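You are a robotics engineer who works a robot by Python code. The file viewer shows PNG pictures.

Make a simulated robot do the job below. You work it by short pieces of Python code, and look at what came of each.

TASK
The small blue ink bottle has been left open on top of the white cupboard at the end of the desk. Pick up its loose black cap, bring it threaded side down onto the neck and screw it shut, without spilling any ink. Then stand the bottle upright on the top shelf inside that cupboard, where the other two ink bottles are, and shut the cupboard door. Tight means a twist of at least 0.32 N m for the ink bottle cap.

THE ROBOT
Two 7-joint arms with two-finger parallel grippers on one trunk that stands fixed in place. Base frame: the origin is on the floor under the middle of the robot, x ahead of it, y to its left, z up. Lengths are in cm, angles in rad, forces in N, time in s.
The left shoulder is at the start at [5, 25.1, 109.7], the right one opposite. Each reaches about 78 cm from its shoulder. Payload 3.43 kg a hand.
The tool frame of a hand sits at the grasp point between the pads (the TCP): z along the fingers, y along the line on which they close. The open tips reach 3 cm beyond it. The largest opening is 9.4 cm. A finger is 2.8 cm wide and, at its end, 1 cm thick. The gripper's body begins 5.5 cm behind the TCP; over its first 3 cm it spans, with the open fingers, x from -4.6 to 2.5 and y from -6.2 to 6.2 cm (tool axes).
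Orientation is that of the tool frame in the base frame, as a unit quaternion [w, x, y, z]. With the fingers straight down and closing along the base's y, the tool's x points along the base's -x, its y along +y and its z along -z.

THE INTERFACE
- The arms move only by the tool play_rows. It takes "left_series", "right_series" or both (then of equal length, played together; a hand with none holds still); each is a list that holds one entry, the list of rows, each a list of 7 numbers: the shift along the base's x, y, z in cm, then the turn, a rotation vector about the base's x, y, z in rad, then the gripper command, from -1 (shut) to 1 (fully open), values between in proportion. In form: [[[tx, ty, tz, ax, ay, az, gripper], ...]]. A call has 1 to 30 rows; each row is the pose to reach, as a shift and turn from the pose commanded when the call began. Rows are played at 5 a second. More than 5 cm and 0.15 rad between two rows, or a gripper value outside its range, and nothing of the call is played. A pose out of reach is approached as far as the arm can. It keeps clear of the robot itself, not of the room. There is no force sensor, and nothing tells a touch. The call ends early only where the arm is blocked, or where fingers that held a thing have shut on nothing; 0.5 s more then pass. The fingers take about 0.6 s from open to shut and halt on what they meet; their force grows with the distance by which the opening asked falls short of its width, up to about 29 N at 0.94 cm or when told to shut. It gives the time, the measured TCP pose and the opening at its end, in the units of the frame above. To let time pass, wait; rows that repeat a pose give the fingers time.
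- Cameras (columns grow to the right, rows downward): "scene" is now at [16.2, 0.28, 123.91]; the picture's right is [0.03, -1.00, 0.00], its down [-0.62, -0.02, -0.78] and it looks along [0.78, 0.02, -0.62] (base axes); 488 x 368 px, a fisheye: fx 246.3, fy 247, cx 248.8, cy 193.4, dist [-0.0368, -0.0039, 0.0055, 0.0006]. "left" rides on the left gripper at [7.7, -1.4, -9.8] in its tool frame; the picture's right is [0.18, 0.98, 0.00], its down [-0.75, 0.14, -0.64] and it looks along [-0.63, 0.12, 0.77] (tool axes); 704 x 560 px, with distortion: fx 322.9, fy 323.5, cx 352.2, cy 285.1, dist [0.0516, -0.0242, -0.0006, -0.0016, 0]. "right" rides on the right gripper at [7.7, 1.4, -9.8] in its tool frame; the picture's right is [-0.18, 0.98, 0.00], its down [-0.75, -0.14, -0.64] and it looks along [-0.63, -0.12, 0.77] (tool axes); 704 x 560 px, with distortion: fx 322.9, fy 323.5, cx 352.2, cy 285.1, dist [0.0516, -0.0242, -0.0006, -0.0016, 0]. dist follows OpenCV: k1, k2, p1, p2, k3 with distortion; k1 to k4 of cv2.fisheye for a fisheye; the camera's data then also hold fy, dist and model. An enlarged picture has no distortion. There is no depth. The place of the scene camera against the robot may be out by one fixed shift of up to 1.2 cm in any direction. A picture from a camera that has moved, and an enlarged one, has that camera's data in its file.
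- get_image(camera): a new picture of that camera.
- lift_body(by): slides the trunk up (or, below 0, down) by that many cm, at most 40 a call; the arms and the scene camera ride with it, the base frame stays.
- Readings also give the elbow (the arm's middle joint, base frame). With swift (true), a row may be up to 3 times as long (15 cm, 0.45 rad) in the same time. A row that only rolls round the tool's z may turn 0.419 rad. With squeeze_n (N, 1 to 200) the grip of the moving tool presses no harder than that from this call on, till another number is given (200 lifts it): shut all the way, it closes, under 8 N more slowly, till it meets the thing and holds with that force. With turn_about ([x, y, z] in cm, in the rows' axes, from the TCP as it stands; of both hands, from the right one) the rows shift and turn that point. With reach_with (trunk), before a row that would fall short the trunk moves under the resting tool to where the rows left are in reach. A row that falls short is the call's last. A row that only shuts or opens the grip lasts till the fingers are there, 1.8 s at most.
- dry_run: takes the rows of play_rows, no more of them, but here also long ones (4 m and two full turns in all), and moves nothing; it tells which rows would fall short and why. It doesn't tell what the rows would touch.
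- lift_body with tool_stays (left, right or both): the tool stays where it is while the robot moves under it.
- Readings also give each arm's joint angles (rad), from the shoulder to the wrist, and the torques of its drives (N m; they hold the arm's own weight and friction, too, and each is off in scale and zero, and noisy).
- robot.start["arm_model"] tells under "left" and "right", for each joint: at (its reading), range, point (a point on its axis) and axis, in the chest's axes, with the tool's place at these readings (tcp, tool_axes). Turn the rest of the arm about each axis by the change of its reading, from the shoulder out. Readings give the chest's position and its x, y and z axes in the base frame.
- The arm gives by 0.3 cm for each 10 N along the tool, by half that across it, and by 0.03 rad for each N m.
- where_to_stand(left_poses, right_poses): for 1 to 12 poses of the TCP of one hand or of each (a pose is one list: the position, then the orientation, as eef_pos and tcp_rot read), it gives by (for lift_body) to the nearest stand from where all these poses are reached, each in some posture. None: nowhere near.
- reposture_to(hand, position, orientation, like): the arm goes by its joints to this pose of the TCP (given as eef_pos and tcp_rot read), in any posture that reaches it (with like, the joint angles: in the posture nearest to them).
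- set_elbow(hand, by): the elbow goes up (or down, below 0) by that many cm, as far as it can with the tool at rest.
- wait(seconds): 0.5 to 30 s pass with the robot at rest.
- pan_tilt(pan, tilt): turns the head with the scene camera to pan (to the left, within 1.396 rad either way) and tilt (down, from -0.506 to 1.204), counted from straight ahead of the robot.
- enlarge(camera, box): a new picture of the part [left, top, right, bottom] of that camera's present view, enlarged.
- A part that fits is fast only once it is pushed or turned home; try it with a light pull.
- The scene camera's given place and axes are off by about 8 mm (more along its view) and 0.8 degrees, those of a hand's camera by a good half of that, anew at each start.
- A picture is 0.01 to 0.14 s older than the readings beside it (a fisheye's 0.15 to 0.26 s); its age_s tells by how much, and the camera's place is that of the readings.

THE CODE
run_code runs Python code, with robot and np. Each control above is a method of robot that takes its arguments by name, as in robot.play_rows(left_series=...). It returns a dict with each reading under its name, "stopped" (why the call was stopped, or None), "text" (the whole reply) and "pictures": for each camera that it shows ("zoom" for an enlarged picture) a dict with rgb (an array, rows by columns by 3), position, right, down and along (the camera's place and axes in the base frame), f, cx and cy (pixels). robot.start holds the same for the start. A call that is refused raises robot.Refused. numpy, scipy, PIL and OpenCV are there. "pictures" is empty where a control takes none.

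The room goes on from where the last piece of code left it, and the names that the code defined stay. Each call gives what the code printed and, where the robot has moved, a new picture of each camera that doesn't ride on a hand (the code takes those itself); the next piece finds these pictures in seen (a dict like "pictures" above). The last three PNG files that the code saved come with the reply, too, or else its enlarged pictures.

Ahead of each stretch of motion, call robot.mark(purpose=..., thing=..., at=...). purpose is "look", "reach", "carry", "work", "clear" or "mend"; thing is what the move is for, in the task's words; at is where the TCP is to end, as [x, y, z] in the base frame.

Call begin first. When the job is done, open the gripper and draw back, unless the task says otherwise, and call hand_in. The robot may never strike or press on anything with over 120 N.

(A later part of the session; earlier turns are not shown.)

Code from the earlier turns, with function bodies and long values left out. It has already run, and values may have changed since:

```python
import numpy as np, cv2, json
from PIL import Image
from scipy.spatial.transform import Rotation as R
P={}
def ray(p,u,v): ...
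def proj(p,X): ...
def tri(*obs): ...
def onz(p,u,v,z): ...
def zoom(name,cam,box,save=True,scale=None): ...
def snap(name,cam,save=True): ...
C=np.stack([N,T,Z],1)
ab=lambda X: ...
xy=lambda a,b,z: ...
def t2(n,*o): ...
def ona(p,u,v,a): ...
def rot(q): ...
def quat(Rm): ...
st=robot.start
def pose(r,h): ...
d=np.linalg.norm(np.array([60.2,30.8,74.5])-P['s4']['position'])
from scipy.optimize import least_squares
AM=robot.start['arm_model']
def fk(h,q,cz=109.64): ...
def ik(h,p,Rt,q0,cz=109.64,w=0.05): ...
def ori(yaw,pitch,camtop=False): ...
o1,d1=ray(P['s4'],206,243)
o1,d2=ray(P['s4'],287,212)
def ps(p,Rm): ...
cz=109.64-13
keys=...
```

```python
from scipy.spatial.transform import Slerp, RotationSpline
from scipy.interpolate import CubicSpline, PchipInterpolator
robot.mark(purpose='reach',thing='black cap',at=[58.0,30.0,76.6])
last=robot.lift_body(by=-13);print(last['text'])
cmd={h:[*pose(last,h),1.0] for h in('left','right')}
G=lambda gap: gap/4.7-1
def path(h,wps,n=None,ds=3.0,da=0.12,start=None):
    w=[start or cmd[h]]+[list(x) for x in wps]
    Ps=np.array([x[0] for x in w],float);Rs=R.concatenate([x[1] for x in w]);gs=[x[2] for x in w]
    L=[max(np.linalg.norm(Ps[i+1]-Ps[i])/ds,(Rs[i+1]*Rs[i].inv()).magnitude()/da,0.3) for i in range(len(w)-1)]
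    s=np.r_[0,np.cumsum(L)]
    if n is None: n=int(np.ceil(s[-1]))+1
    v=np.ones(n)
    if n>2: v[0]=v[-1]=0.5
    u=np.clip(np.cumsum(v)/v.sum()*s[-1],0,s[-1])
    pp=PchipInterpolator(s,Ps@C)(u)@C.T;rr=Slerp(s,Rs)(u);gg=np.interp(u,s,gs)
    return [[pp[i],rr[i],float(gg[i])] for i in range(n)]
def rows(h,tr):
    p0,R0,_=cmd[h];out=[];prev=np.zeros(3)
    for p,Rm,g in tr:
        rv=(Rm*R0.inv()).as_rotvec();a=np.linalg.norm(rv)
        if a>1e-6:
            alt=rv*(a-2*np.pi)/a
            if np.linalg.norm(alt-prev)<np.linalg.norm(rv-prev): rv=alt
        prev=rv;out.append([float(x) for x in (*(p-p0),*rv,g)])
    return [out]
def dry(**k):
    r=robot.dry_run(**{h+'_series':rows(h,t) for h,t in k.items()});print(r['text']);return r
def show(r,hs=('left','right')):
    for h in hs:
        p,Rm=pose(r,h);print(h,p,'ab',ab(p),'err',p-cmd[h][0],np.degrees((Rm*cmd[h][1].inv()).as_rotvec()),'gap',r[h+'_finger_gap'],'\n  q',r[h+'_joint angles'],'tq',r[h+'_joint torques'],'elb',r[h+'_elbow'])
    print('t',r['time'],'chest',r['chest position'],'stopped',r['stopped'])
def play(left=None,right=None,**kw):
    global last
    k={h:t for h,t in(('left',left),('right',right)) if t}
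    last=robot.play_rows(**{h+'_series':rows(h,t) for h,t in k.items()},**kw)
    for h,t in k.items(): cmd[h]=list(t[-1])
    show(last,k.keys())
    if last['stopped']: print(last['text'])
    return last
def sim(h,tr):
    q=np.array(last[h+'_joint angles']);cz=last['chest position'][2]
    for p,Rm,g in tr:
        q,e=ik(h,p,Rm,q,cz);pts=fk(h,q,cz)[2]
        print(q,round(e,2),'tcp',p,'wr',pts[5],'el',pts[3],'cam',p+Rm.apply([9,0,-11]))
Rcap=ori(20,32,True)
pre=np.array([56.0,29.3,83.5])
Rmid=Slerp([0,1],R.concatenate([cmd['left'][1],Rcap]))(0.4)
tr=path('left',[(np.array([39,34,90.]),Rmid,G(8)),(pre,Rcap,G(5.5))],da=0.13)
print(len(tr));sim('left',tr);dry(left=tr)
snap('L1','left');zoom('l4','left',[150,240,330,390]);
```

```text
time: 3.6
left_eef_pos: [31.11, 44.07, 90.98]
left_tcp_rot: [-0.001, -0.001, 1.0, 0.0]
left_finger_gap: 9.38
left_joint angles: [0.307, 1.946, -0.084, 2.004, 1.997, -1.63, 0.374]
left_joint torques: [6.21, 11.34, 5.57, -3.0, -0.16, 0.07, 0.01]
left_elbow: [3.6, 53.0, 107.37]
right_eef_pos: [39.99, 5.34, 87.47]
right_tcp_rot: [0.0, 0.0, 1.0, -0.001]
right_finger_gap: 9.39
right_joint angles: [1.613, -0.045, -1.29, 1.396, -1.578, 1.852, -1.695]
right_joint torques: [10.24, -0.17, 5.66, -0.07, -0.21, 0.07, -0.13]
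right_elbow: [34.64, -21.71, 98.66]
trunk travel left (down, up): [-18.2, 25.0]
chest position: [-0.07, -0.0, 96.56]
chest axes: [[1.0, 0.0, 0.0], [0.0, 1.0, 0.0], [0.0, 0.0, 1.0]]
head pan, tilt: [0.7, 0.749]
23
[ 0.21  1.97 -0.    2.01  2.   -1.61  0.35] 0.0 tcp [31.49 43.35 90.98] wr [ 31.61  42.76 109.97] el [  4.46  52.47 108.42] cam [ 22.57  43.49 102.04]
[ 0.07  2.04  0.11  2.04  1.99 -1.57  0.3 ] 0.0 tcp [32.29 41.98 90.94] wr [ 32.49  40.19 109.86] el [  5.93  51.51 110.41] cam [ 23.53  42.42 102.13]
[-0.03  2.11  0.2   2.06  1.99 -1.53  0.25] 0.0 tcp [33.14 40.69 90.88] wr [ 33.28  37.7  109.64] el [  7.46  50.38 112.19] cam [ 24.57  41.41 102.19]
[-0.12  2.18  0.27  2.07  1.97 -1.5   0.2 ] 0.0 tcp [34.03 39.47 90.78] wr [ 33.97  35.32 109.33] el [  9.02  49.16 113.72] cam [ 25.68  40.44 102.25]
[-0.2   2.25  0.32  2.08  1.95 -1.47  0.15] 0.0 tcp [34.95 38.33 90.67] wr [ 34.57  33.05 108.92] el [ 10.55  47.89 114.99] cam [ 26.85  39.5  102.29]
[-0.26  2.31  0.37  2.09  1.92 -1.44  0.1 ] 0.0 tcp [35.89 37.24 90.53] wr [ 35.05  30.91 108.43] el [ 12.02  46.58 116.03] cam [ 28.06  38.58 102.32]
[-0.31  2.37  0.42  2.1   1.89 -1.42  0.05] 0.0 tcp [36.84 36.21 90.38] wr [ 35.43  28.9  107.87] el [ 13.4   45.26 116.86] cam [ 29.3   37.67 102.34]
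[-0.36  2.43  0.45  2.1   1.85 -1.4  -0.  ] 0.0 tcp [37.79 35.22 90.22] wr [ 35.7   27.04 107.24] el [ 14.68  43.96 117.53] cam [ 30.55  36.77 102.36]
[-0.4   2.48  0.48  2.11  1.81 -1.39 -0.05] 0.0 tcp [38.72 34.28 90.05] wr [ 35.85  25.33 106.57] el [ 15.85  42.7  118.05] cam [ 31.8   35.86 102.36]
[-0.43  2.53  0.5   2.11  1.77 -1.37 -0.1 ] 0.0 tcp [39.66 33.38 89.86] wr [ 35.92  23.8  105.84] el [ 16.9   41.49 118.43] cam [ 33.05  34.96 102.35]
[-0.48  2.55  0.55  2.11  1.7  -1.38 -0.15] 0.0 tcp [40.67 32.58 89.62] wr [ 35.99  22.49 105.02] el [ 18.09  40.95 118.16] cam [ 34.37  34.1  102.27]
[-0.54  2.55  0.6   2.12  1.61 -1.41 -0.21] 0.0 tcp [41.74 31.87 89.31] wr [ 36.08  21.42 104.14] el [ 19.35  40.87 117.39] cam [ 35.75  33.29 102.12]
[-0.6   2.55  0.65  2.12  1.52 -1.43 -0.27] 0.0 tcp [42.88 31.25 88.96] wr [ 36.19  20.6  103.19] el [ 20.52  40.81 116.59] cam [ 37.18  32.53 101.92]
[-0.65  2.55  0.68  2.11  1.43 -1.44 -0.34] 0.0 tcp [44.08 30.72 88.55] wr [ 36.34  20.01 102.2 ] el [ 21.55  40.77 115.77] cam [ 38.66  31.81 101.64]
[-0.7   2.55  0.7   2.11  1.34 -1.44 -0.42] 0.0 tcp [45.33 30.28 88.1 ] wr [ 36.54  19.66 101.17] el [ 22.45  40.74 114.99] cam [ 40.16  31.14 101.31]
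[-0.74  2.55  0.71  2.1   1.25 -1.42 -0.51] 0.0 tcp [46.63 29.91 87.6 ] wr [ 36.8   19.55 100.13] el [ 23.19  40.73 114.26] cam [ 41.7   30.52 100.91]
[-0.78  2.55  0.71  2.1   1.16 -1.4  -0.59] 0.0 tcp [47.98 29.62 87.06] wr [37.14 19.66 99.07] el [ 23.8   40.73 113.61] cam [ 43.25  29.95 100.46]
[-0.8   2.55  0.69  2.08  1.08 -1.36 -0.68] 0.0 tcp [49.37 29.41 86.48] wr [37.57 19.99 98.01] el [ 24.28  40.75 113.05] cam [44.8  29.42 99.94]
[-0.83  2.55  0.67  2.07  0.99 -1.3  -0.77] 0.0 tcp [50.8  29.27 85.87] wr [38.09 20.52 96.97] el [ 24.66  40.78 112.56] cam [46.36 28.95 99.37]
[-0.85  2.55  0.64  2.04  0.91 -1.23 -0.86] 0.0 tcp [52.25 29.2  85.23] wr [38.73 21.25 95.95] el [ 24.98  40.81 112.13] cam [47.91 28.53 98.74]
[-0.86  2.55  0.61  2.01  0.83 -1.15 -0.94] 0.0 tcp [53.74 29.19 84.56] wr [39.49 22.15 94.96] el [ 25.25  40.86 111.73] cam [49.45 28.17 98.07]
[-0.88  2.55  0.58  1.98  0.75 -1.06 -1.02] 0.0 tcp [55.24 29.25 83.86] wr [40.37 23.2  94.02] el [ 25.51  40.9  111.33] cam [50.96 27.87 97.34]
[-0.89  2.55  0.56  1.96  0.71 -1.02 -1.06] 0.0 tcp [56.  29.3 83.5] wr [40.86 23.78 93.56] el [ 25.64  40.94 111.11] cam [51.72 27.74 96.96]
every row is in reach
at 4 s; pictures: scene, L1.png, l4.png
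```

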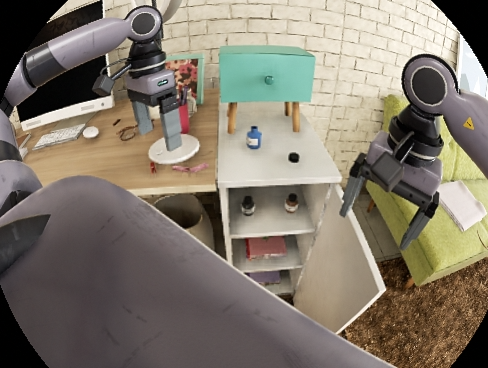

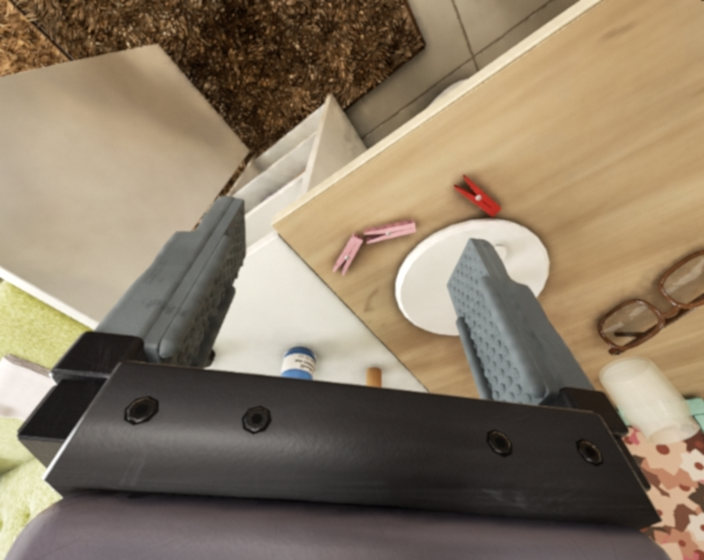

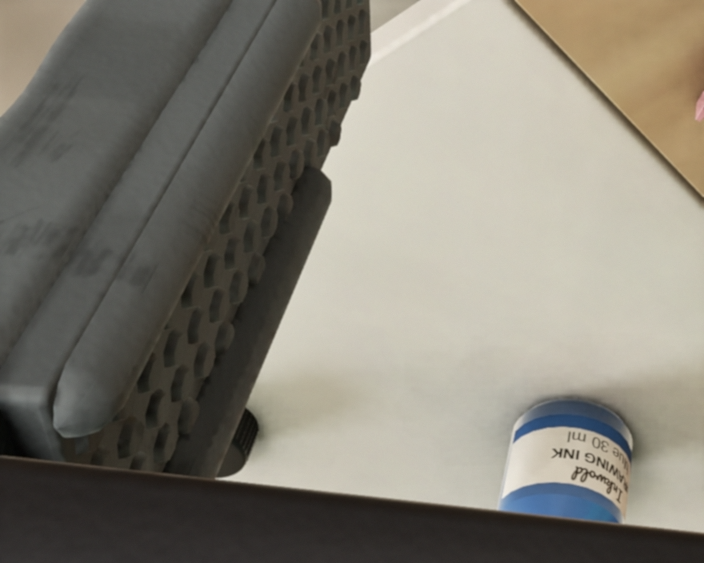

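```python
P['S2']=seen['scene']
zoom('s8','scene',[236,105,312,181]);zoom('s9','scene',[210,160,400,345]);zoom('s10','scene',[220,160,340,260])
print(P['s8']['position'])
```

```text
[ 13.45   6.4  110.06]
at 4 s; pictures: s8.png, s9.png, s10.png
```

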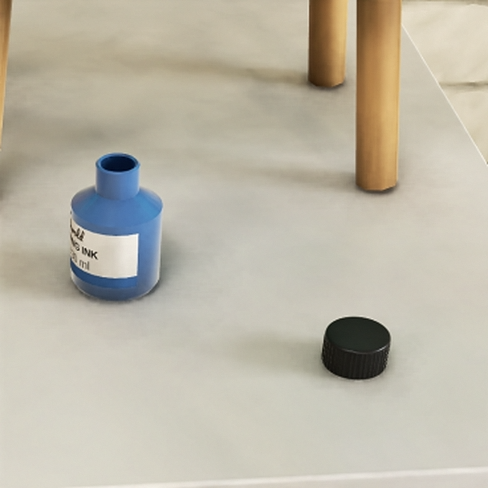

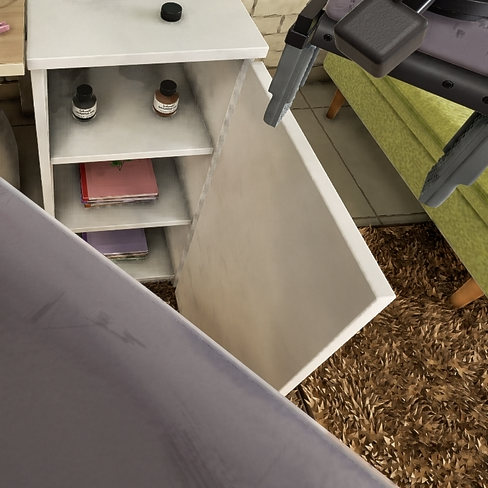

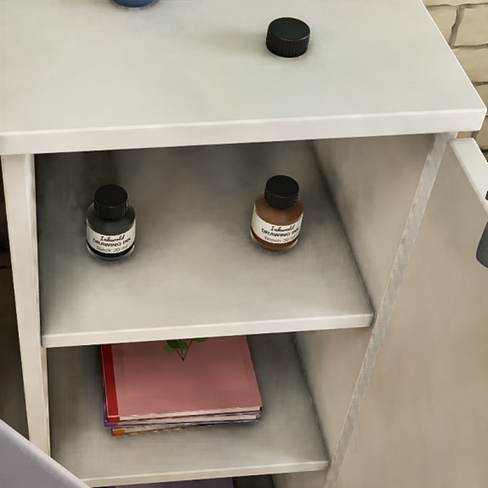

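```python
t2('neck',('s8',117.5,162.5),('s7',144,45),('s1',146.5,177),('l1',476,395))
t2('cap',('s8',357,334),('s7',269,139),('s1',376,214),('r1',181,387))
sl=Slerp([0,1],R.concatenate([cmd['left'][1],Rcap]))
tr=path('left',[(np.array([40,36.5,90.]),sl(.4),G(8)),(np.array([49,32.3,87.3]),sl(.73),G(6.7)),(pre,Rcap,G(5.5))],da=0.135)
print(len(tr));r=dry(left=tr)
PO={}
if 'every row' in r['text']:
    robot.mark(purpose='reach',thing='black cap',at=pre.tolist())
    play(left=tr);snap('L2','left');PO['L2']=last
```

```text
neck [58.72 42.54 79.55] [ 71.6  -11.44  79.55] [0.22, 0.12, 0.24, 0.26]
cap [57.83 29.4  77.33] [ 61.68 -20.1   77.33] [0.18, 0.21, 0.64, 0.44]
23
every row is in reach
left [55.96 29.43 83.4 ] ab [ 60.38 -18.76  83.4 ] err [-0.04  0.13 -0.1 ] [-0.06  0.17  0.  ] gap 5.59 
  q [-0.937, 2.482, 0.639, 1.957, 0.698, -1.058, -1.133] tq [14.47, 2.3, 5.58, -3.23, -0.71, -0.45, -0.01] elb [25.49, 42.41, 109.81]
t 8.7 chest [-0.07, -0.0, 96.57] stopped None
at 9 s; pictures: scene, L2.png
```

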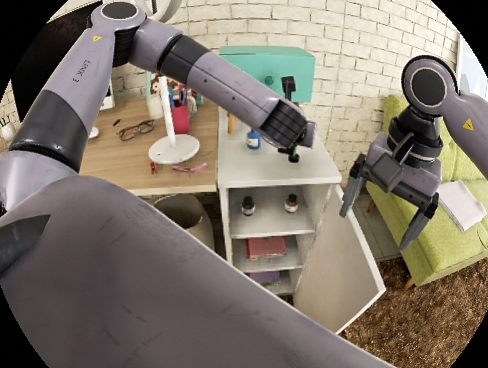

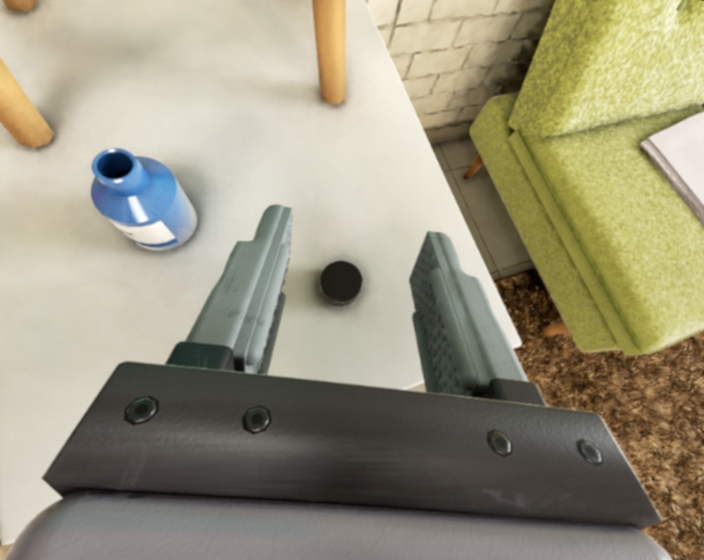

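```python
zoom('l5','left',[255,190,455,330]);zoom('l6','left',[75,135,215,260]);zoom('s11','scene',[250,70,350,170])
for k in ('l5','l6'):PO[k]=last
for k in ('L0','l1','l2','l3','f1','b1','R0','r1','r2'):PO[k]=st
for k in ('l5','l6','l1'):print({a:v for a,v in P[k].items() if a!='rgb'})
```

```text
{'position': array([51.47, 29.45, 95.14]), 'right': array([ 0.43, -0.89,  0.15]), 'down': array([-0.84, -0.46, -0.29]), 'along': array([ 0.33, -0.  , -0.94]), 'f': 1142.2, 'cx': 341.7, 'cy': 369.3, 'age_s': 0.103}
{'position': array([51.47, 29.45, 95.14]), 'right': array([ 0.43, -0.89,  0.15]), 'down': array([-0.84, -0.46, -0.29]), 'along': array([ 0.33, -0.  , -0.94]), 'f': 1480.5, 'cx': 1278.5, 'cy': 674.4, 'age_s': 0.103}
{'position': array([ 23.39,  42.73, 113.63]), 'right': array([-0.19,  0.98,  0.  ]), 'down': array([0.75, 0.14, 0.64]), 'along': array([ 0.63,  0.12, -0.77]), 'f': 1521.2, 'cx': 688.2, 'cy': 258.5, 'age_s': 0.121}
at 9 s; pictures: l5.png, l6.png, s11.png
```

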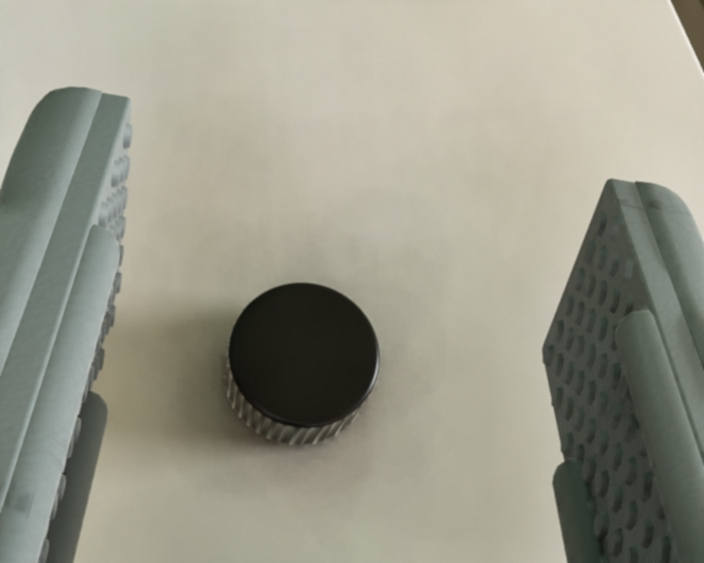

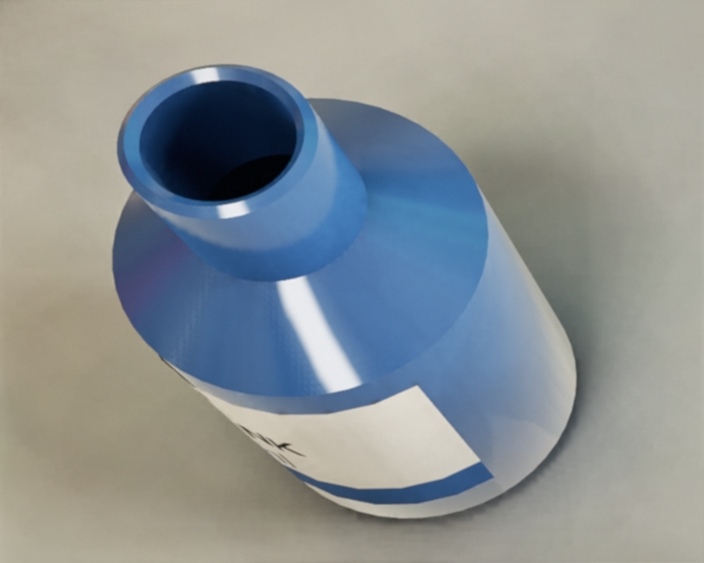

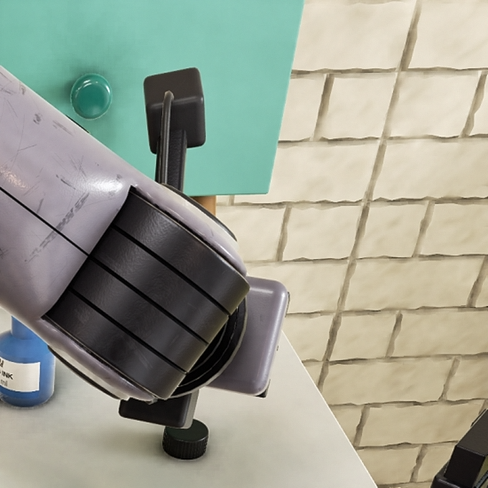

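```python
def camof(k): return 'left' if k[0] in 'Llb' or k=='f1' else 'right' if k[0] in 'Rr' else 'scene'
def corr(k,X):
    p=dict(P[k]);e=X[camof(k)];A=np.stack([p['right'],p['down'],p['along']],1)
    p['position']=p['position']+A@e[:3];A=A@cv2.Rodrigues(e[3:])[0]
    p['right'],p['down'],p['along']=A.T;return p
def rres(k,u,v,Xw,X):
    o,d=ray(corr(k,X),u,v);w=Xw-o;return np.cross(w/np.linalg.norm(w),d)
def cres(k,pts,c,r,X):
    p=corr(k,X);th=np.linspace(0,2*np.pi,181);cp=proj(p,c+r*np.stack([np.cos(th),np.sin(th),0*th],1)).astype(np.float32)
    return np.array([cv2.pointPolygonTest(cp,(float(u),float(v)),True) for u,v in pts])/p['f']
def tool(k,h,v):
    p,Rm=pose(PO[k],h);return p+Rm.apply(v)
X0=dict(left=np.zeros(6),right=np.zeros(6),scene=np.zeros(6),bot=np.array([58.8,42.6]),cap=np.array([60.2,30.7]),zt=np.array([73.7]),
  hb=np.array([5.8,3.5,4.5]),rb=np.array([.75,2.15,1.0]),hc=np.array([1.3,1.4]),fin=np.array([1.3,0.05,3.0]),scr=np.array([2.5,4.2,2.1,-6.5]),
  desk=np.array([39.9,38.4,73.7]),sb=np.array([42.2,40.6,0]),sh2=np.array([62.3,21.1,28.2]),db=np.array([39.7,-2.1,0.5]))
def residuals(X):
    r=[];zt=X['zt'][0]
    for c,s in(('left',.55),('right',.55),('scene',1)):
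        r+= [X[c][:3]/(0.55*s),X[c][3:]/(0.009*s)]
    neck=np.r_[X['bot'],zt+X['hb'][0]];cap=np.r_[X['cap'],zt+X['hc'][0]]
    sg=0.002
    for k,u,v in [('s8',117.5,162.5),('s7',144,45),('s1',146.5,177),('l1',476,395),('b1',323,415)]: r.append(rres(k,u,v,neck,X)/sg)
    for k,u,v in [('s8',357,334),('s7',269,139),('s1',376,214),('r1',181,387)]: r.append(rres(k,u,v,cap,X)/sg)
    r.append(cres('l6',[(139,145),(222,81),(301,133),(215,201),(163,100),(275,179)],neck,X['rb'][0],X)/sg)
    r.append(cres('l6',[(112,258),(320,98),(487,230),(295,396),(440,344),(160,356),(430,132)],np.r_[X['bot'],zt+X['hb'][1]],X['rb'][1],X)/sg)
    r.append(cres('l6',[(275,281),(367,200),(340,255),(215,268)],np.r_[X['bot'],zt+X['hb'][2]],X['rb'][2],X)/sg)
    r.append(cres('l6',[(410,518),(576,385),(520,480)],np.r_[X['bot'],zt+.1],X['rb'][1],X)/sg)
    r.append(cres('b1',[(209,315),(466,320),(335,218)],np.r_[X['bot'],zt+X['hb'][1]],X['rb'][1],X)/(2*sg))
    r.append(cres('b1',[(362,89)],np.r_[X['bot'],zt+.1],X['rb'][1],X)/sg)
    r.append(cres('s8',[(114,301)],np.r_[X['bot'],zt+.05],X['rb'][1],X)/sg)
    r.append(cres('l5',[(229,355),(303,283),(380,355),(305,427)],cap,X['hc'][1],X)/sg)
    r.append(cres('l5',[(298,445)],np.r_[X['cap'],zt],X['hc'][1],X)/sg)
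    r.append(cres('s8',[(355,379)],np.r_[X['cap'],zt],X['hc'][1],X)/sg)
    r.append(cres('s8',[(324,334),(391,335)],cap,X['hc'][1],X)/.0007)
    for n,obs in [('desk',[('s2',130,190),('l2',360,340),('s7',24,246)]),('sb',[('s2',314,373),('l2',489,76),('r2',235,34)]),('sh2',[('s2',416,194),('l2',209,361),('r2',129,298),('s10',328,460)]),('db',[('Z0',435,328),('R0',326,49),('L0',181,40)])]:
        for k,u,v in obs: r.append(rres(k,u,v,X[n],X)/.004)
    w,dl,zf=X['fin'];r.append((X['fin']-[1.35,0.05,3.0])/[.07,.07,.1])
    for k,h,u,v,sx,sy in [('l5','left',130,97,1,-1),('l5','left',609,179,1,1),('l5','left',542,352,-1,1),('f1','left',278,97,1,1),('f1','left',219,216,-1,1),('l2','left',205,434,1,-1),('l1','left',192,122,-1,-1),('R0','right',471,187,1,1),('R0','right',468,245,-1,1),('R0','right',253,227,1,-1),('R0','right',273,270,-1,-1)]:
        r.append(rres(k,u,v,tool(k,h,[sx*w,sy*(PO[k][h+'_finger_gap']/2+dl),zf]),X)/.003)
    s=X['scr']
    for k,h,u,v,y in [('L0','left',141,410,-s[1]),('L0','left',257,419,-s[2]),('L0','left',499,442,s[2]),('L0','left',590,451,s[1]),('R0','right',165,405,-s[1]),('R0','right',249,396,-s[2]),('R0','right',471,372,s[2]),('R0','right',575,361,s[1])]:
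        r.append(rres(k,u,v,tool(k,h,[s[0],y,s[3]]),X)/.004)
    for f in EXTRA: r.append(f(X))
    return np.concatenate([np.ravel(a) for a in r])
EXTRA=[]
def solve(X0,fun):
    ks=list(X0);ix=np.cumsum([0]+[len(X0[k]) for k in ks]);un=lambda x:{k:x[ix[i]:ix[i+1]] for i,k in enumerate(ks)}
    x0=np.concatenate([X0[k] for k in ks]);f=lambda x:fun(un(x))
    def J(x):
        f0=f(x);return np.stack([(f(x+1e-3*e)-f0)/1e-3 for e in np.eye(len(x))],1)
    s=least_squares(f,x0,jac=J,loss='soft_l1',x_scale='jac',max_nfev=40)
    sd=un(np.sqrt(np.diag(np.linalg.pinv(s.jac.T@s.jac))));X=un(s.x)
    for k in ks: print(k,X[k].round(3).tolist(),'+-',sd[k])
    print('rms',np.sqrt(np.mean(s.fun**2)),'max',np.abs(s.fun).max(),np.abs(s.fun).argmax());return X
X=solve(X0,residuals)
```

```text
left [-0.077, -0.482, 0.289, 0.0, -0.002, 0.0] +- [0.05 0.08 0.18 0.   0.   0.  ]
right [-0.68, 0.192, -0.205, 0.001, 0.003, -0.003] +- [0.04 0.08 0.18 0.   0.   0.  ]
scene [-0.264, 0.291, -0.483, -0.003, -0.006, -0.007] +- [0.39 0.29 0.22 0.   0.01 0.  ]
bot [57.089, 42.348] +- [0.12 0.09]
cap [58.613, 30.427] +- [0.13 0.04]
zt [74.536] +- [0.23]
hb [5.557, 3.62, 4.352] +- [0.07 0.07 0.1 ]
rb [0.763, 2.032, 0.963] +- [0.02 0.02 0.04]
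hc [1.281, 1.361] +- [0.12 0.02]
fin [1.358, 0.082, 3.0] +- [0.03 0.05 0.08]
scr [2.416, 3.937, 2.155, -6.362] +- [0.14 0.1  0.06 0.16]
desk [38.892, 38.357, 74.303] +- [0.22 0.16 0.43]
sb [41.592, 40.402, -1.352] +- [0.46 0.5  2.07]
sh2 [61.678, 21.018, 28.612] +- [0.59 0.24 1.21]
db [39.3, -2.324, -0.326] +- [0.44 0.46 2.09]
rms 0.6158027841389292 max 2.8636596024158947 151
at 9 s; pictures: none, as the robot has not moved
```

```python
def hdir(yaw): return np.array([np.cos(np.radians(yaw)),np.sin(np.radians(yaw)),0])
def capgrasp(X,up): return np.r_[X['cap'],X['zt'][0]+up]+0.25*hdir(20)-Rcap.apply([-1.36,0,3])
print(capgrasp(X,.25))
robot.mark(purpose='reach',thing='black cap',at=capgrasp(X,.25).tolist())
play(left=path('left',[(capgrasp(X,1.3),Rcap,G(5.5))],ds=2))
zoom('l7','left',[255,190,455,350]);p=snap('L3','left')
c=proj(corr('L3',X),np.r_[X['bot'],77.5])[0];print(c)
zoom('l8','left',[max(0,c[0]-100),max(0,c[1]-85),c[0]+100,c[1]+85])
for k in ('l7','l8','L3'):PO[k]=last
print(proj(corr('l7',X),np.r_[X['cap'],X['zt'][0]+X['hc'][0]]))
```

```text
[57.13 29.89 77.53]
left [57.09 29.96 78.41] ab [ 61.55 -19.18  78.41] err [-0.04  0.07 -0.17] [-0.14  0.32  0.1 ] gap 5.59 
  q [-1.08, 2.517, 0.618, 1.874, 0.576, -1.033, -1.028] tq [15.21, 2.48, 5.17, -2.93, -0.7, -0.42, -0.02] elb [27.63, 41.62, 106.96]
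t 9.9 chest [-0.06, -0.0, 96.57] stopped None
[ 74.64 154.06]
[[347.74 299.07]]
at 10 s; pictures: scene, l7.png, L3.png, l8.png
```

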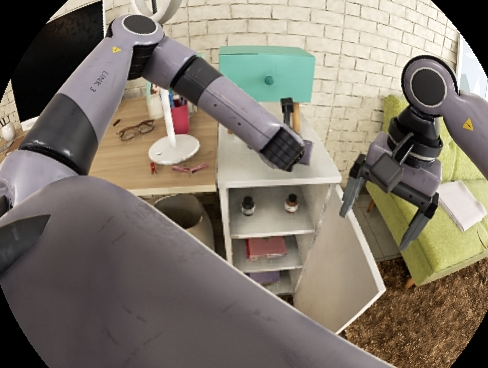

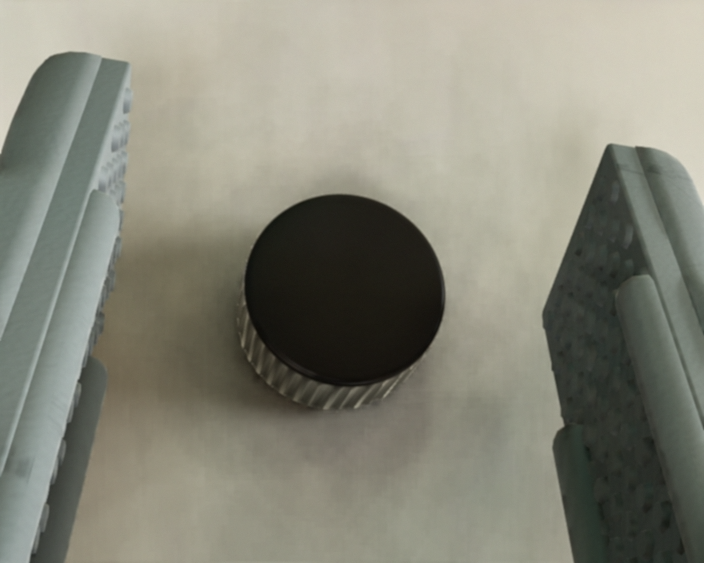

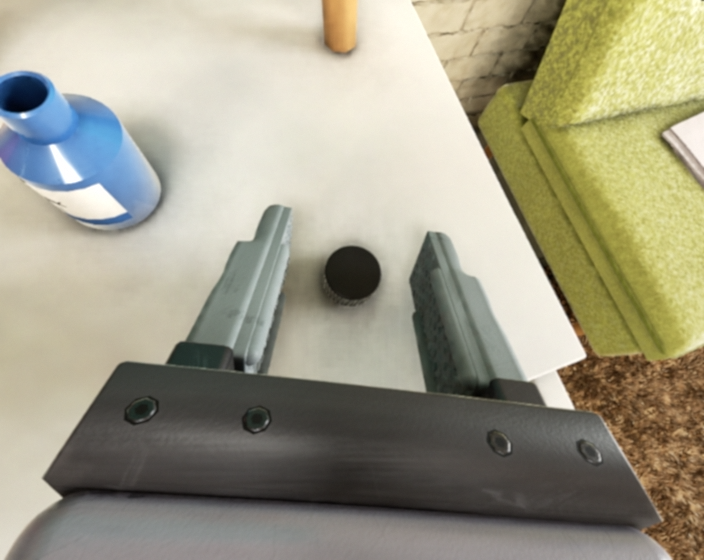

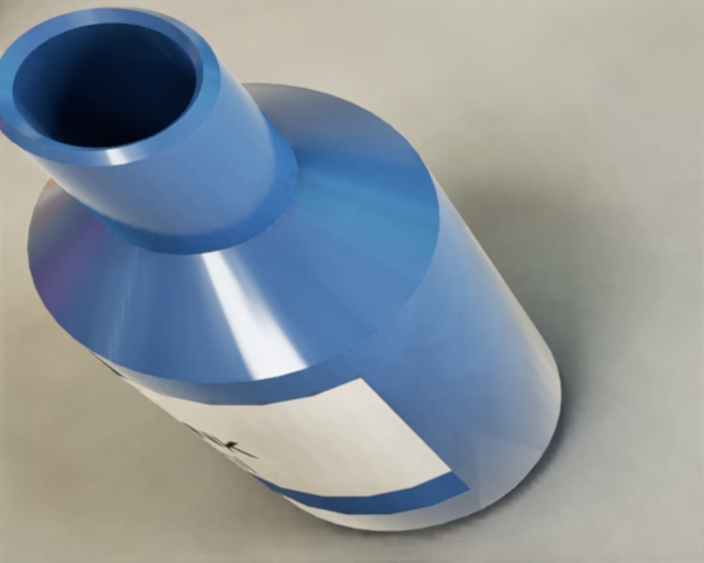

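```python
def ex1(X):
    zt=X['zt'][0];sg=.002;neck=np.r_[X['bot'],zt+X['hb'][0]];cap=np.r_[X['cap'],zt+X['hc'][0]]
    return np.concatenate([cres('l7',[(245,290),(340,194),(445,295),(348,386)],cap,X['hc'][1],X),cres('l7',[(335,410)],np.r_[X['cap'],zt],X['hc'][1],X),
      cres('l8',[(14,98),(118,23),(196,74),(95,147)],neck,X['rb'][0],X),
      cres('l8',[(27,247),(258,83),(439,212),(225,383),(355,348)],np.r_[X['bot'],zt+X['hb'][1]],X['rb'][1],X),
      cres('l8',[(190,254),(297,172)],np.r_[X['bot'],zt+X['hb'][2]],X['rb'][2],X),
      cres('l8',[(390,531),(561,398)],np.r_[X['bot'],zt+.1],X['rb'][1],X)])/sg
EXTRA=[ex1];X=solve(X,residuals);print(capgrasp(X,.25))
```

```text
left [-0.016, 0.063, 0.075, 0.014, -0.008, 0.0] +- [0.04 0.12 0.18 0.   0.   0.  ]
right [-0.688, 0.704, -0.389, 0.013, 0.004, -0.005] +- [0.04 0.13 0.18 0.   0.   0.  ]
scene [-0.193, -0.293, -0.583, -0.01, -0.009, -0.009] +- [0.39 0.33 0.22 0.   0.01 0.  ]
bot [56.658, 42.081] +- [0.12 0.06]
cap [58.226, 30.36] +- [0.14 0.04]
zt [75.058] +- [0.19]
hb [5.455, 3.574, 4.367] +- [0.06 0.06 0.11]
rb [0.752, 2.007, 1.004] +- [0.01 0.01 0.05]
hc [1.194, 1.335] +- [0.11 0.02]
fin [1.328, 0.02, 2.439] +- [0.03 0.05 0.14]
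scr [2.411, 3.769, 2.061, -6.92] +- [0.13 0.09 0.05 0.18]
desk [38.597, 38.172, 74.83] +- [0.22 0.16 0.41]
sb [40.244, 39.755, 1.24] +- [0.51 0.46 1.99]
sh2 [60.408, 20.775, 30.28] +- [0.59 0.24 1.15]
db [38.077, -2.172, 2.362] +- [0.52 0.5  2.06]
rms 0.9979344151844226 max 5.605646281240202 119
[56.75 29.82 78.05]
at 10 s; pictures: none, as the robot has not moved
```

```python
tg=cmd['left'][0]+np.array([.1,.02,-.72])
play(left=[[(tg+cmd['left'][0])/2,Rcap,G(4.8)],[tg,Rcap,G(4.0)],[tg,Rcap,-1]],squeeze_n=14)
zoom('l9','left',[255,190,455,350]);PO['l9']=last
```

```text
left [57.23 29.85 77.81] ab [ 61.57 -19.36  77.81] err [-0.   -0.06 -0.05] [-0.11  0.16  0.1 ] gap 2.67 
  q [-1.098, 2.52, 0.616, 1.868, 0.56, -1.035, -1.014] tq [14.77, 2.37, 5.25, -3.11, -0.69, -0.49, -0.03] elb [27.69, 41.49, 106.7]
t 11.8 chest [-0.07, -0.0, 96.57] stopped None
at 12 s; pictures: scene, l9.png
```

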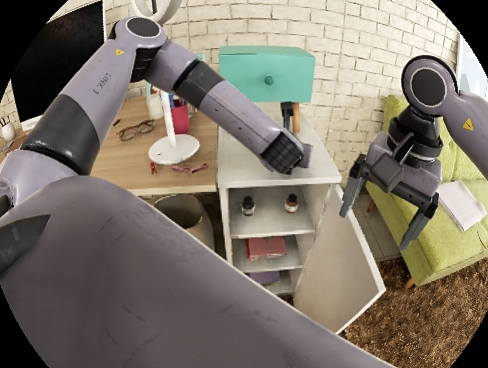

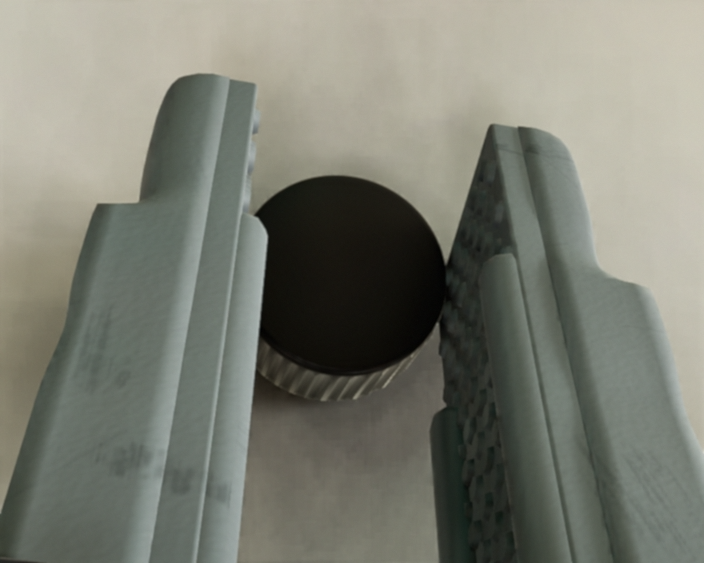

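```python
def fitc(k,pts,z,r,X,x0):
    s=least_squares(lambda c:cres(k,pts,np.r_[c,z],r,X)*1000,x0,diff_step=1e-4);return np.r_[s.x,z]
zt=X['zt'][0]
ct=fitc('l9',[(338,175),(446,278),(345,375),(256,213),(420,345)],zt+X['hc'][0],X['hc'][1],X,X['cap']);print(ct)
p,Rm=pose(last,'left');cap_tool=Rm.inv().apply(ct-p);print(cap_tool)
p_grasp=p.copy()
over=p+np.r_[X['bot']-ct[:2],X['hb'][0]+1.0]
robot.mark(purpose='carry',thing='black cap',at=(over-[0,0,1.7]).tolist())
p0=cmd['left'][0]
play(left=path('left',[(p0+[-.2,1.2,4.5],Rcap,-1),(p0+[-.8,6,7.2],Rcap,-1),(over,Rcap,-1)],ds=2.2))
zoom('l10','left',[255,190,455,350]);PO['l10']=last
zoom('s12','scene',[220,95,290,165]);snap('R1','right');PO['R1']=last
```

```text
[58.06 30.47 76.25]
[-0.79 -0.29  1.67]
left [55.71 41.58 84.3 ] ab [68.79 -9.99 84.3 ] err [-0.11  0.11  0.03] [-0.11  0.16  0.1 ] gap 2.67 
  q [-0.778, 2.178, 0.449, 1.899, 0.621, -0.819, -1.365] tq [12.84, 6.41, 5.97, -3.06, -0.62, -0.22, -0.04] elb [18.64, 49.09, 108.19]
t 14.1 chest [0.02, -0.07, 96.67] stopped None
at 14 s; pictures: scene, l10.png, s12.png, R1.png
```

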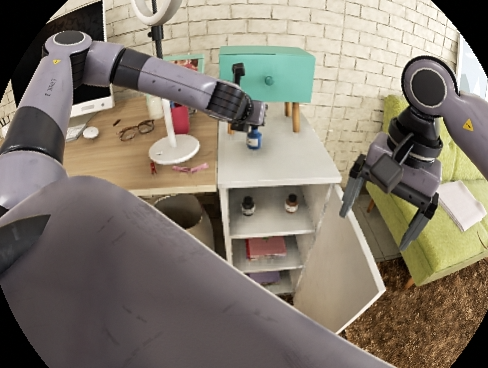

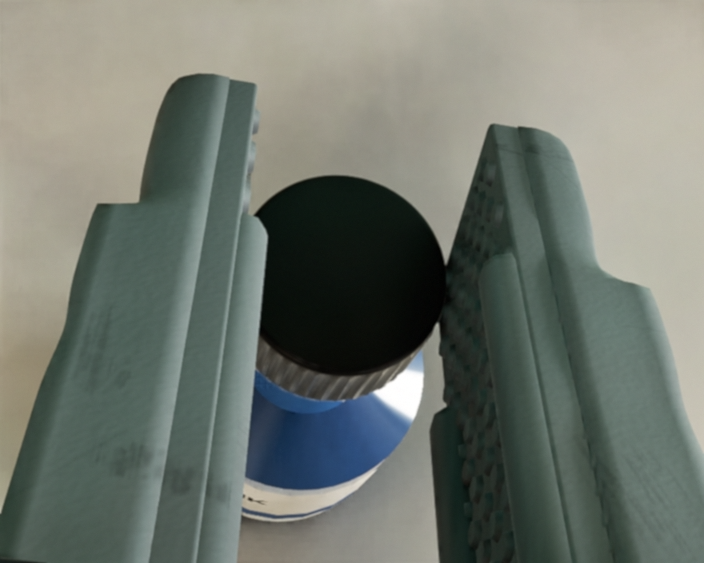

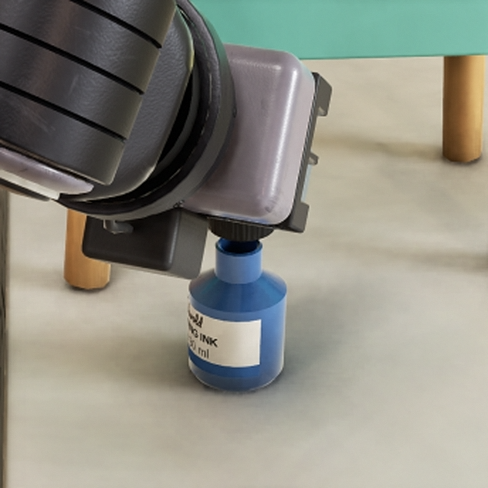

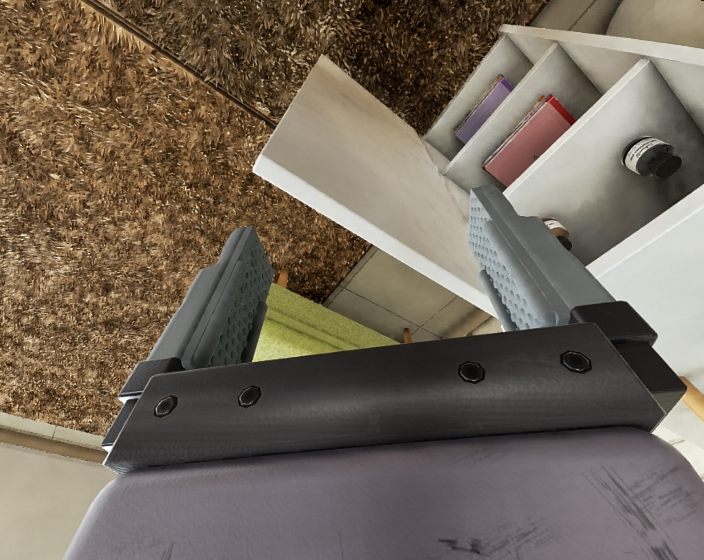

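```python
def cres(k,pts,c,r,X):
    p=corr(k,X);out=[]
    for u,v in pts:
        def g(u,v):
            o,d=ray(p,u,v);q=o+d*(c[2]-o[2])/d[2];return np.linalg.norm(q[:2]-c[:2])-r
        g0=g(u,v);out.append(g0/np.hypot(g(u+.01,v)-g0,g(u,v+.01)-g0)*.01/p['f'])
    return np.array(out)
print(ex1(X))
for k in ('l5','l7','l9','l10','l8','l6'):
    p,Rm=pose(PO[k],'left');print(k,Rm.inv().apply(P[k]['position']-p),Rm.inv().apply(P[k]['along']).round(4).tolist(),P[k]['f'],P[k]['cx'],P[k]['cy'])
print(proj(corr('l7',X),np.r_[X['cap'],X['zt'][0]+X['hc'][0]]),proj(corr('l9',X),ct))
def over_draw(k,circs,X,name):
    im=P[k]['rgb'].copy();th=np.linspace(0,2*np.pi,90)
    for c,r in circs:
        for u,v in proj(corr(k,X),c+r*np.stack([np.cos(th),np.sin(th),0*th],1)): cv2.circle(im,(int(round(u)),int(round(v))),1,(255,0,0),-1)
    Image.fromarray(im).save(name)
botc=lambda X:[(np.r_[X['bot'],X['zt'][0]+h],r) for h,r in zip(list(X['hb'])+[.1],list(X['rb'])+[X['rb'][1]])]
over_draw('l10',botc(X),X,'o1.png');over_draw('l7',[(np.r_[X['cap'],zt+X['hc'][0]],X['hc'][1])],X,'o2.png')
```

```text
[-0.39  0.78 -0.63 -1.   -0.54 -0.5   2.57 -0.27 -2.54 -0.42  3.26  0.07 -1.67 -0.02 -0.8  -0.28 -2.83  0.52]
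l5 [ 7.69 -1.56 -9.82] [-0.6329, 0.1166, 0.7654] 1142.2 341.7 369.3
l7 [ 7.72 -1.58 -9.77] [-0.6304, 0.1182, 0.7672] 1142.2 341.7 334.2
l9 [ 7.52 -1.71 -9.77] [-0.6321, 0.1177, 0.766] 1142.2 341.7 334.2
l10 [ 7.7  -1.56 -9.67] [-0.6317, 0.1169, 0.7663] 1142.2 341.7 334.2
l8 [ 7.72 -1.58 -9.77] [-0.6304, 0.1182, 0.7672] 1098.6 1199.3 714.1
l6 [ 7.69 -1.56 -9.82] [-0.6329, 0.1166, 0.7654] 1480.5 1278.5 674.4
[[346.5  289.42]] [[341.9  272.31]]
at 14 s; pictures: o1.png, o2.png
```

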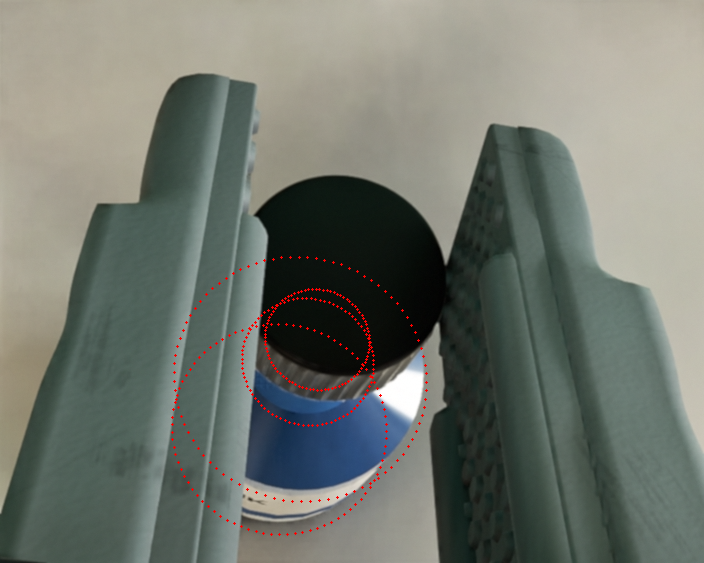

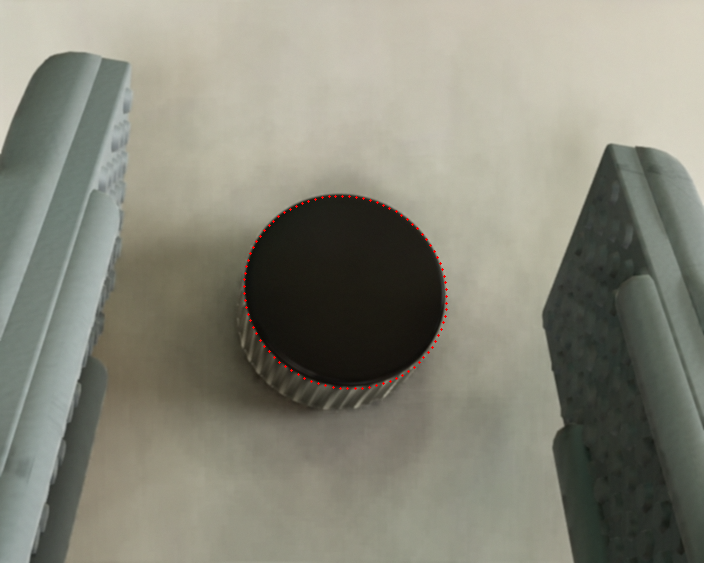

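```python
MOUNT={'left':np.array([7.7,-1.45,-9.77]),'right':np.array([7.7,1.45,-9.77])}
AX={h:pose(st,h)[1].inv().as_matrix()@np.stack([P[k]['right'],P[k]['down'],P[k]['along']],1) for h,k in(('left','L0'),('right','R0'))}
def toolpose(k,h):
    p=P[k];Rm=R.from_matrix(np.stack([p['right'],p['down'],p['along']],1)@AX[h].T);return p['position']-Rm.apply(MOUNT[h]),Rm
def tool(k,h,v):
    p,Rm=toolpose(k,h);return p+Rm.apply(v)
GRP={'l5':'n1','l6':'n1','l7':'n2','l8':'n2','l9':'n3','l10':'n4','s12':'n5'}
def corr(k,X):
    p=dict(P[k]);e=X[camof(k)];A=np.stack([p['right'],p['down'],p['along']],1)
    p['position']=p['position']+A@e[:3]+X.get(GRP.get(k),0);A=A@cv2.Rodrigues(e[3:])[0]
    p['right'],p['down'],p['along']=A.T;return p
def tool(k,h,v):
    p,Rm=toolpose(k,h);return p+Rm.apply(v)+CUR.get(GRP.get(k),0)
def ex2(X):
    zt=X['zt'][0];sg=.002;hc,rc=X['hc'];h=X['held']
    top=[(338,175),(446,278),(345,375),(256,213),(420,345)]
    c9=tool('l9','left',h);c10=tool('l10','left',h)
    r=[cres('l10',top,c10,rc,X)/sg,cres('l10',[(328,401)],c10-[0,0,hc],rc,X)/sg,[h[1]/.03,(c9[2]-zt-hc)/.02,(c9-np.r_[X['cap'],0])@hdir(20)/.04],
      cres('l10',[(424,375),(298,489),(385,457),(246,480)],np.r_[X['bot'],zt+X['hb'][1]],X['rb'][1],X)/sg,
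      cres('l10',[(308,414),(260,393)],np.r_[X['bot'],zt+X['hb'][2]],X['rb'][2],X)/sg,
      cres('l10',[(275,523)],np.r_[X['bot'],zt+.1],X['rb'][1],X)/sg,
      cres('s12',[(209,225),(275,225),(242,241)],c10-[0,0,hc],rc,X)/.0007,
      cres('s12',[(215.5,245),(262,245),(239,257)],np.r_[X['bot'],zt+X['hb'][0]],X['rb'][2],X)/.0007,
      cres('s12',[(188.5,290),(286.5,290)],np.r_[X['bot'],zt+X['hb'][1]],X['rb'][1],X)/.0007]
    w,dl,zf=X['fin']
    for u,v,sx,sy in[(256,83,1,-1),(491,124,1,1)]: r.append(rres('l10',u,v,tool('l10','left',[sx*w,sy*(2.67/2+dl),zf]),X)/.003)
    r+=[X[n]/.08 for n in('n1','n2','n3','n4','n5')]
    return np.concatenate([np.ravel(a) for a in r])
def res2(X):
    global CUR
    CUR=X;return residuals(X)
EXTRA=[ex1,ex2]
X=solve({**X,'held':np.array([-.7,0,1.7]),**{n:np.zeros(3) for n in('n1','n2','n3','n4','n5')}},res2);CUR=X
c10=tool('l10','left',X['held']);print('cap top',c10,'shift',X['bot']-c10[:2],'gap z',c10[2]-X['hc'][0]-X['zt'][0]-X['hb'][0])
over_draw('l10',botc(X)+[(c10,X['hc'][1])],X,'o1.png');over_draw('s12',botc(X)+[(c10-[0,0,X['hc'][0]],X['hc'][1])],X,'o2.png')
```

```text
left [-0.133, -0.539, 0.417, -0.002, -0.002, -0.001] +- [0.04 0.08 0.13 0.   0.   0.  ]
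right [-0.513, 0.122, -0.177, -0.001, 0.001, -0.002] +- [0.03 0.08 0.13 0.   0.   0.  ]
scene [-0.481, 0.553, -0.572, 0.001, -0.003, -0.007] +- [0.38 0.2  0.2  0.   0.01 0.  ]
bot [57.184, 42.354] +- [0.1  0.06]
cap [58.692, 30.487] +- [0.1  0.06]
zt [74.492] +- [0.16]
hb [5.571, 3.643, 4.353] +- [0.05 0.05 0.06]
rb [0.751, 2.02, 0.948] +- [0.01 0.01 0.03]
hc [1.307, 1.343] +- [0.08 0.01]
fin [1.365, 0.087, 2.965] +- [0.02 0.03 0.08]
scr [2.271, 4.049, 2.217, -6.323] +- [0.11 0.08 0.05 0.13]
desk [38.938, 38.359, 74.338] +- [0.22 0.16 0.4 ]
sb [41.905, 40.384, -1.422] +- [0.46 0.48 2.  ]
sh2 [61.894, 21.031, 28.563] +- [0.57 0.24 1.13]
db [39.57, -2.332, -0.402] +- [0.43 0.46 2.03]
held [-0.756, 0.006, 2.429] +- [0.1  0.02 0.17]
n1 [0.083, 0.018, 0.03] +- [0.05 0.06 0.06]
n2 [-0.04, -0.078, -0.05] +- [0.05 0.06 0.06]
n3 [0.012, 0.004, 0.067] +- [0.06 0.08 0.08]
n4 [-0.022, -0.003, -0.071] +- [0.06 0.06 0.08]
n5 [-0.013, 0.041, 0.038] +- [0.07 0.07 0.07]
rms 0.47454753212296 max 2.553516797472936 151
cap top [57.29 42.32 82.25] shift [-0.11  0.03] gap z 0.8791688834901255
at 14 s; pictures: o1.png, o2.png
```

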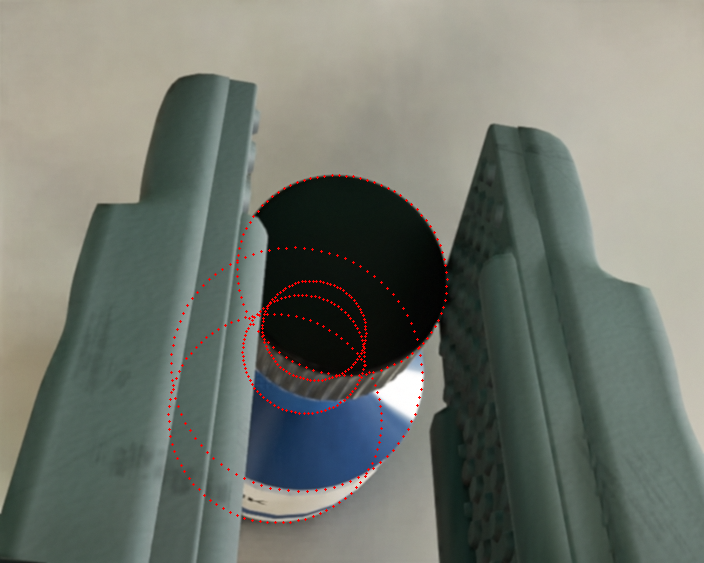

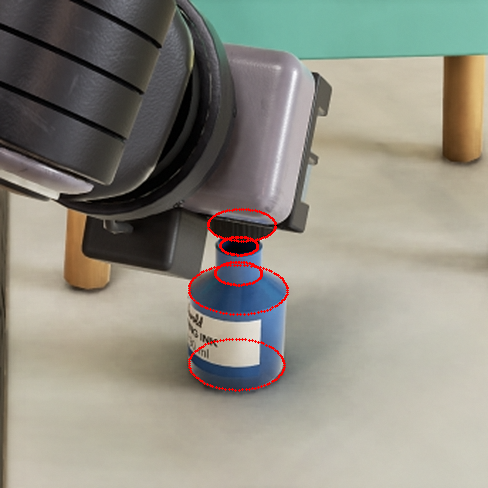

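```python
p0=cmd['left'][0].copy();sh=np.array([-.11,.04,0])
play(left=[[p0+sh+[0,0,-d],Rcap,-1] for d in(.25,.65,1.0,1.3,1.5,1.62)])
zoom('l11','left',[255,190,455,350]);PO['l11']=last;zoom('s13','scene',[220,95,290,165])
GRP['l11']='n4';over_draw('l11',botc(X)+[(tool('l11','left',X['held']),X['hc'][1])],X,'o1.png');print(tool('l11','left',X['held']))
```

```text
left [55.6  41.41 82.73] ab [ 68.6  -10.03  82.73] err [-0.11 -0.1   0.08] [-0.11  0.16  0.1 ] gap 2.67 
  q [-0.829, 2.18, 0.457, 1.897, 0.567, -0.822, -1.314] tq [11.93, 6.94, 6.26, -3.49, -0.69, -0.21, -0.01] elb [19.48, 48.73, 107.32]
t 15.5 chest [0.01, -0.06, 96.67] stopped None
[57.08 42.17 80.69]
at 15 s; pictures: scene, l11.png, s13.png, o1.png
```

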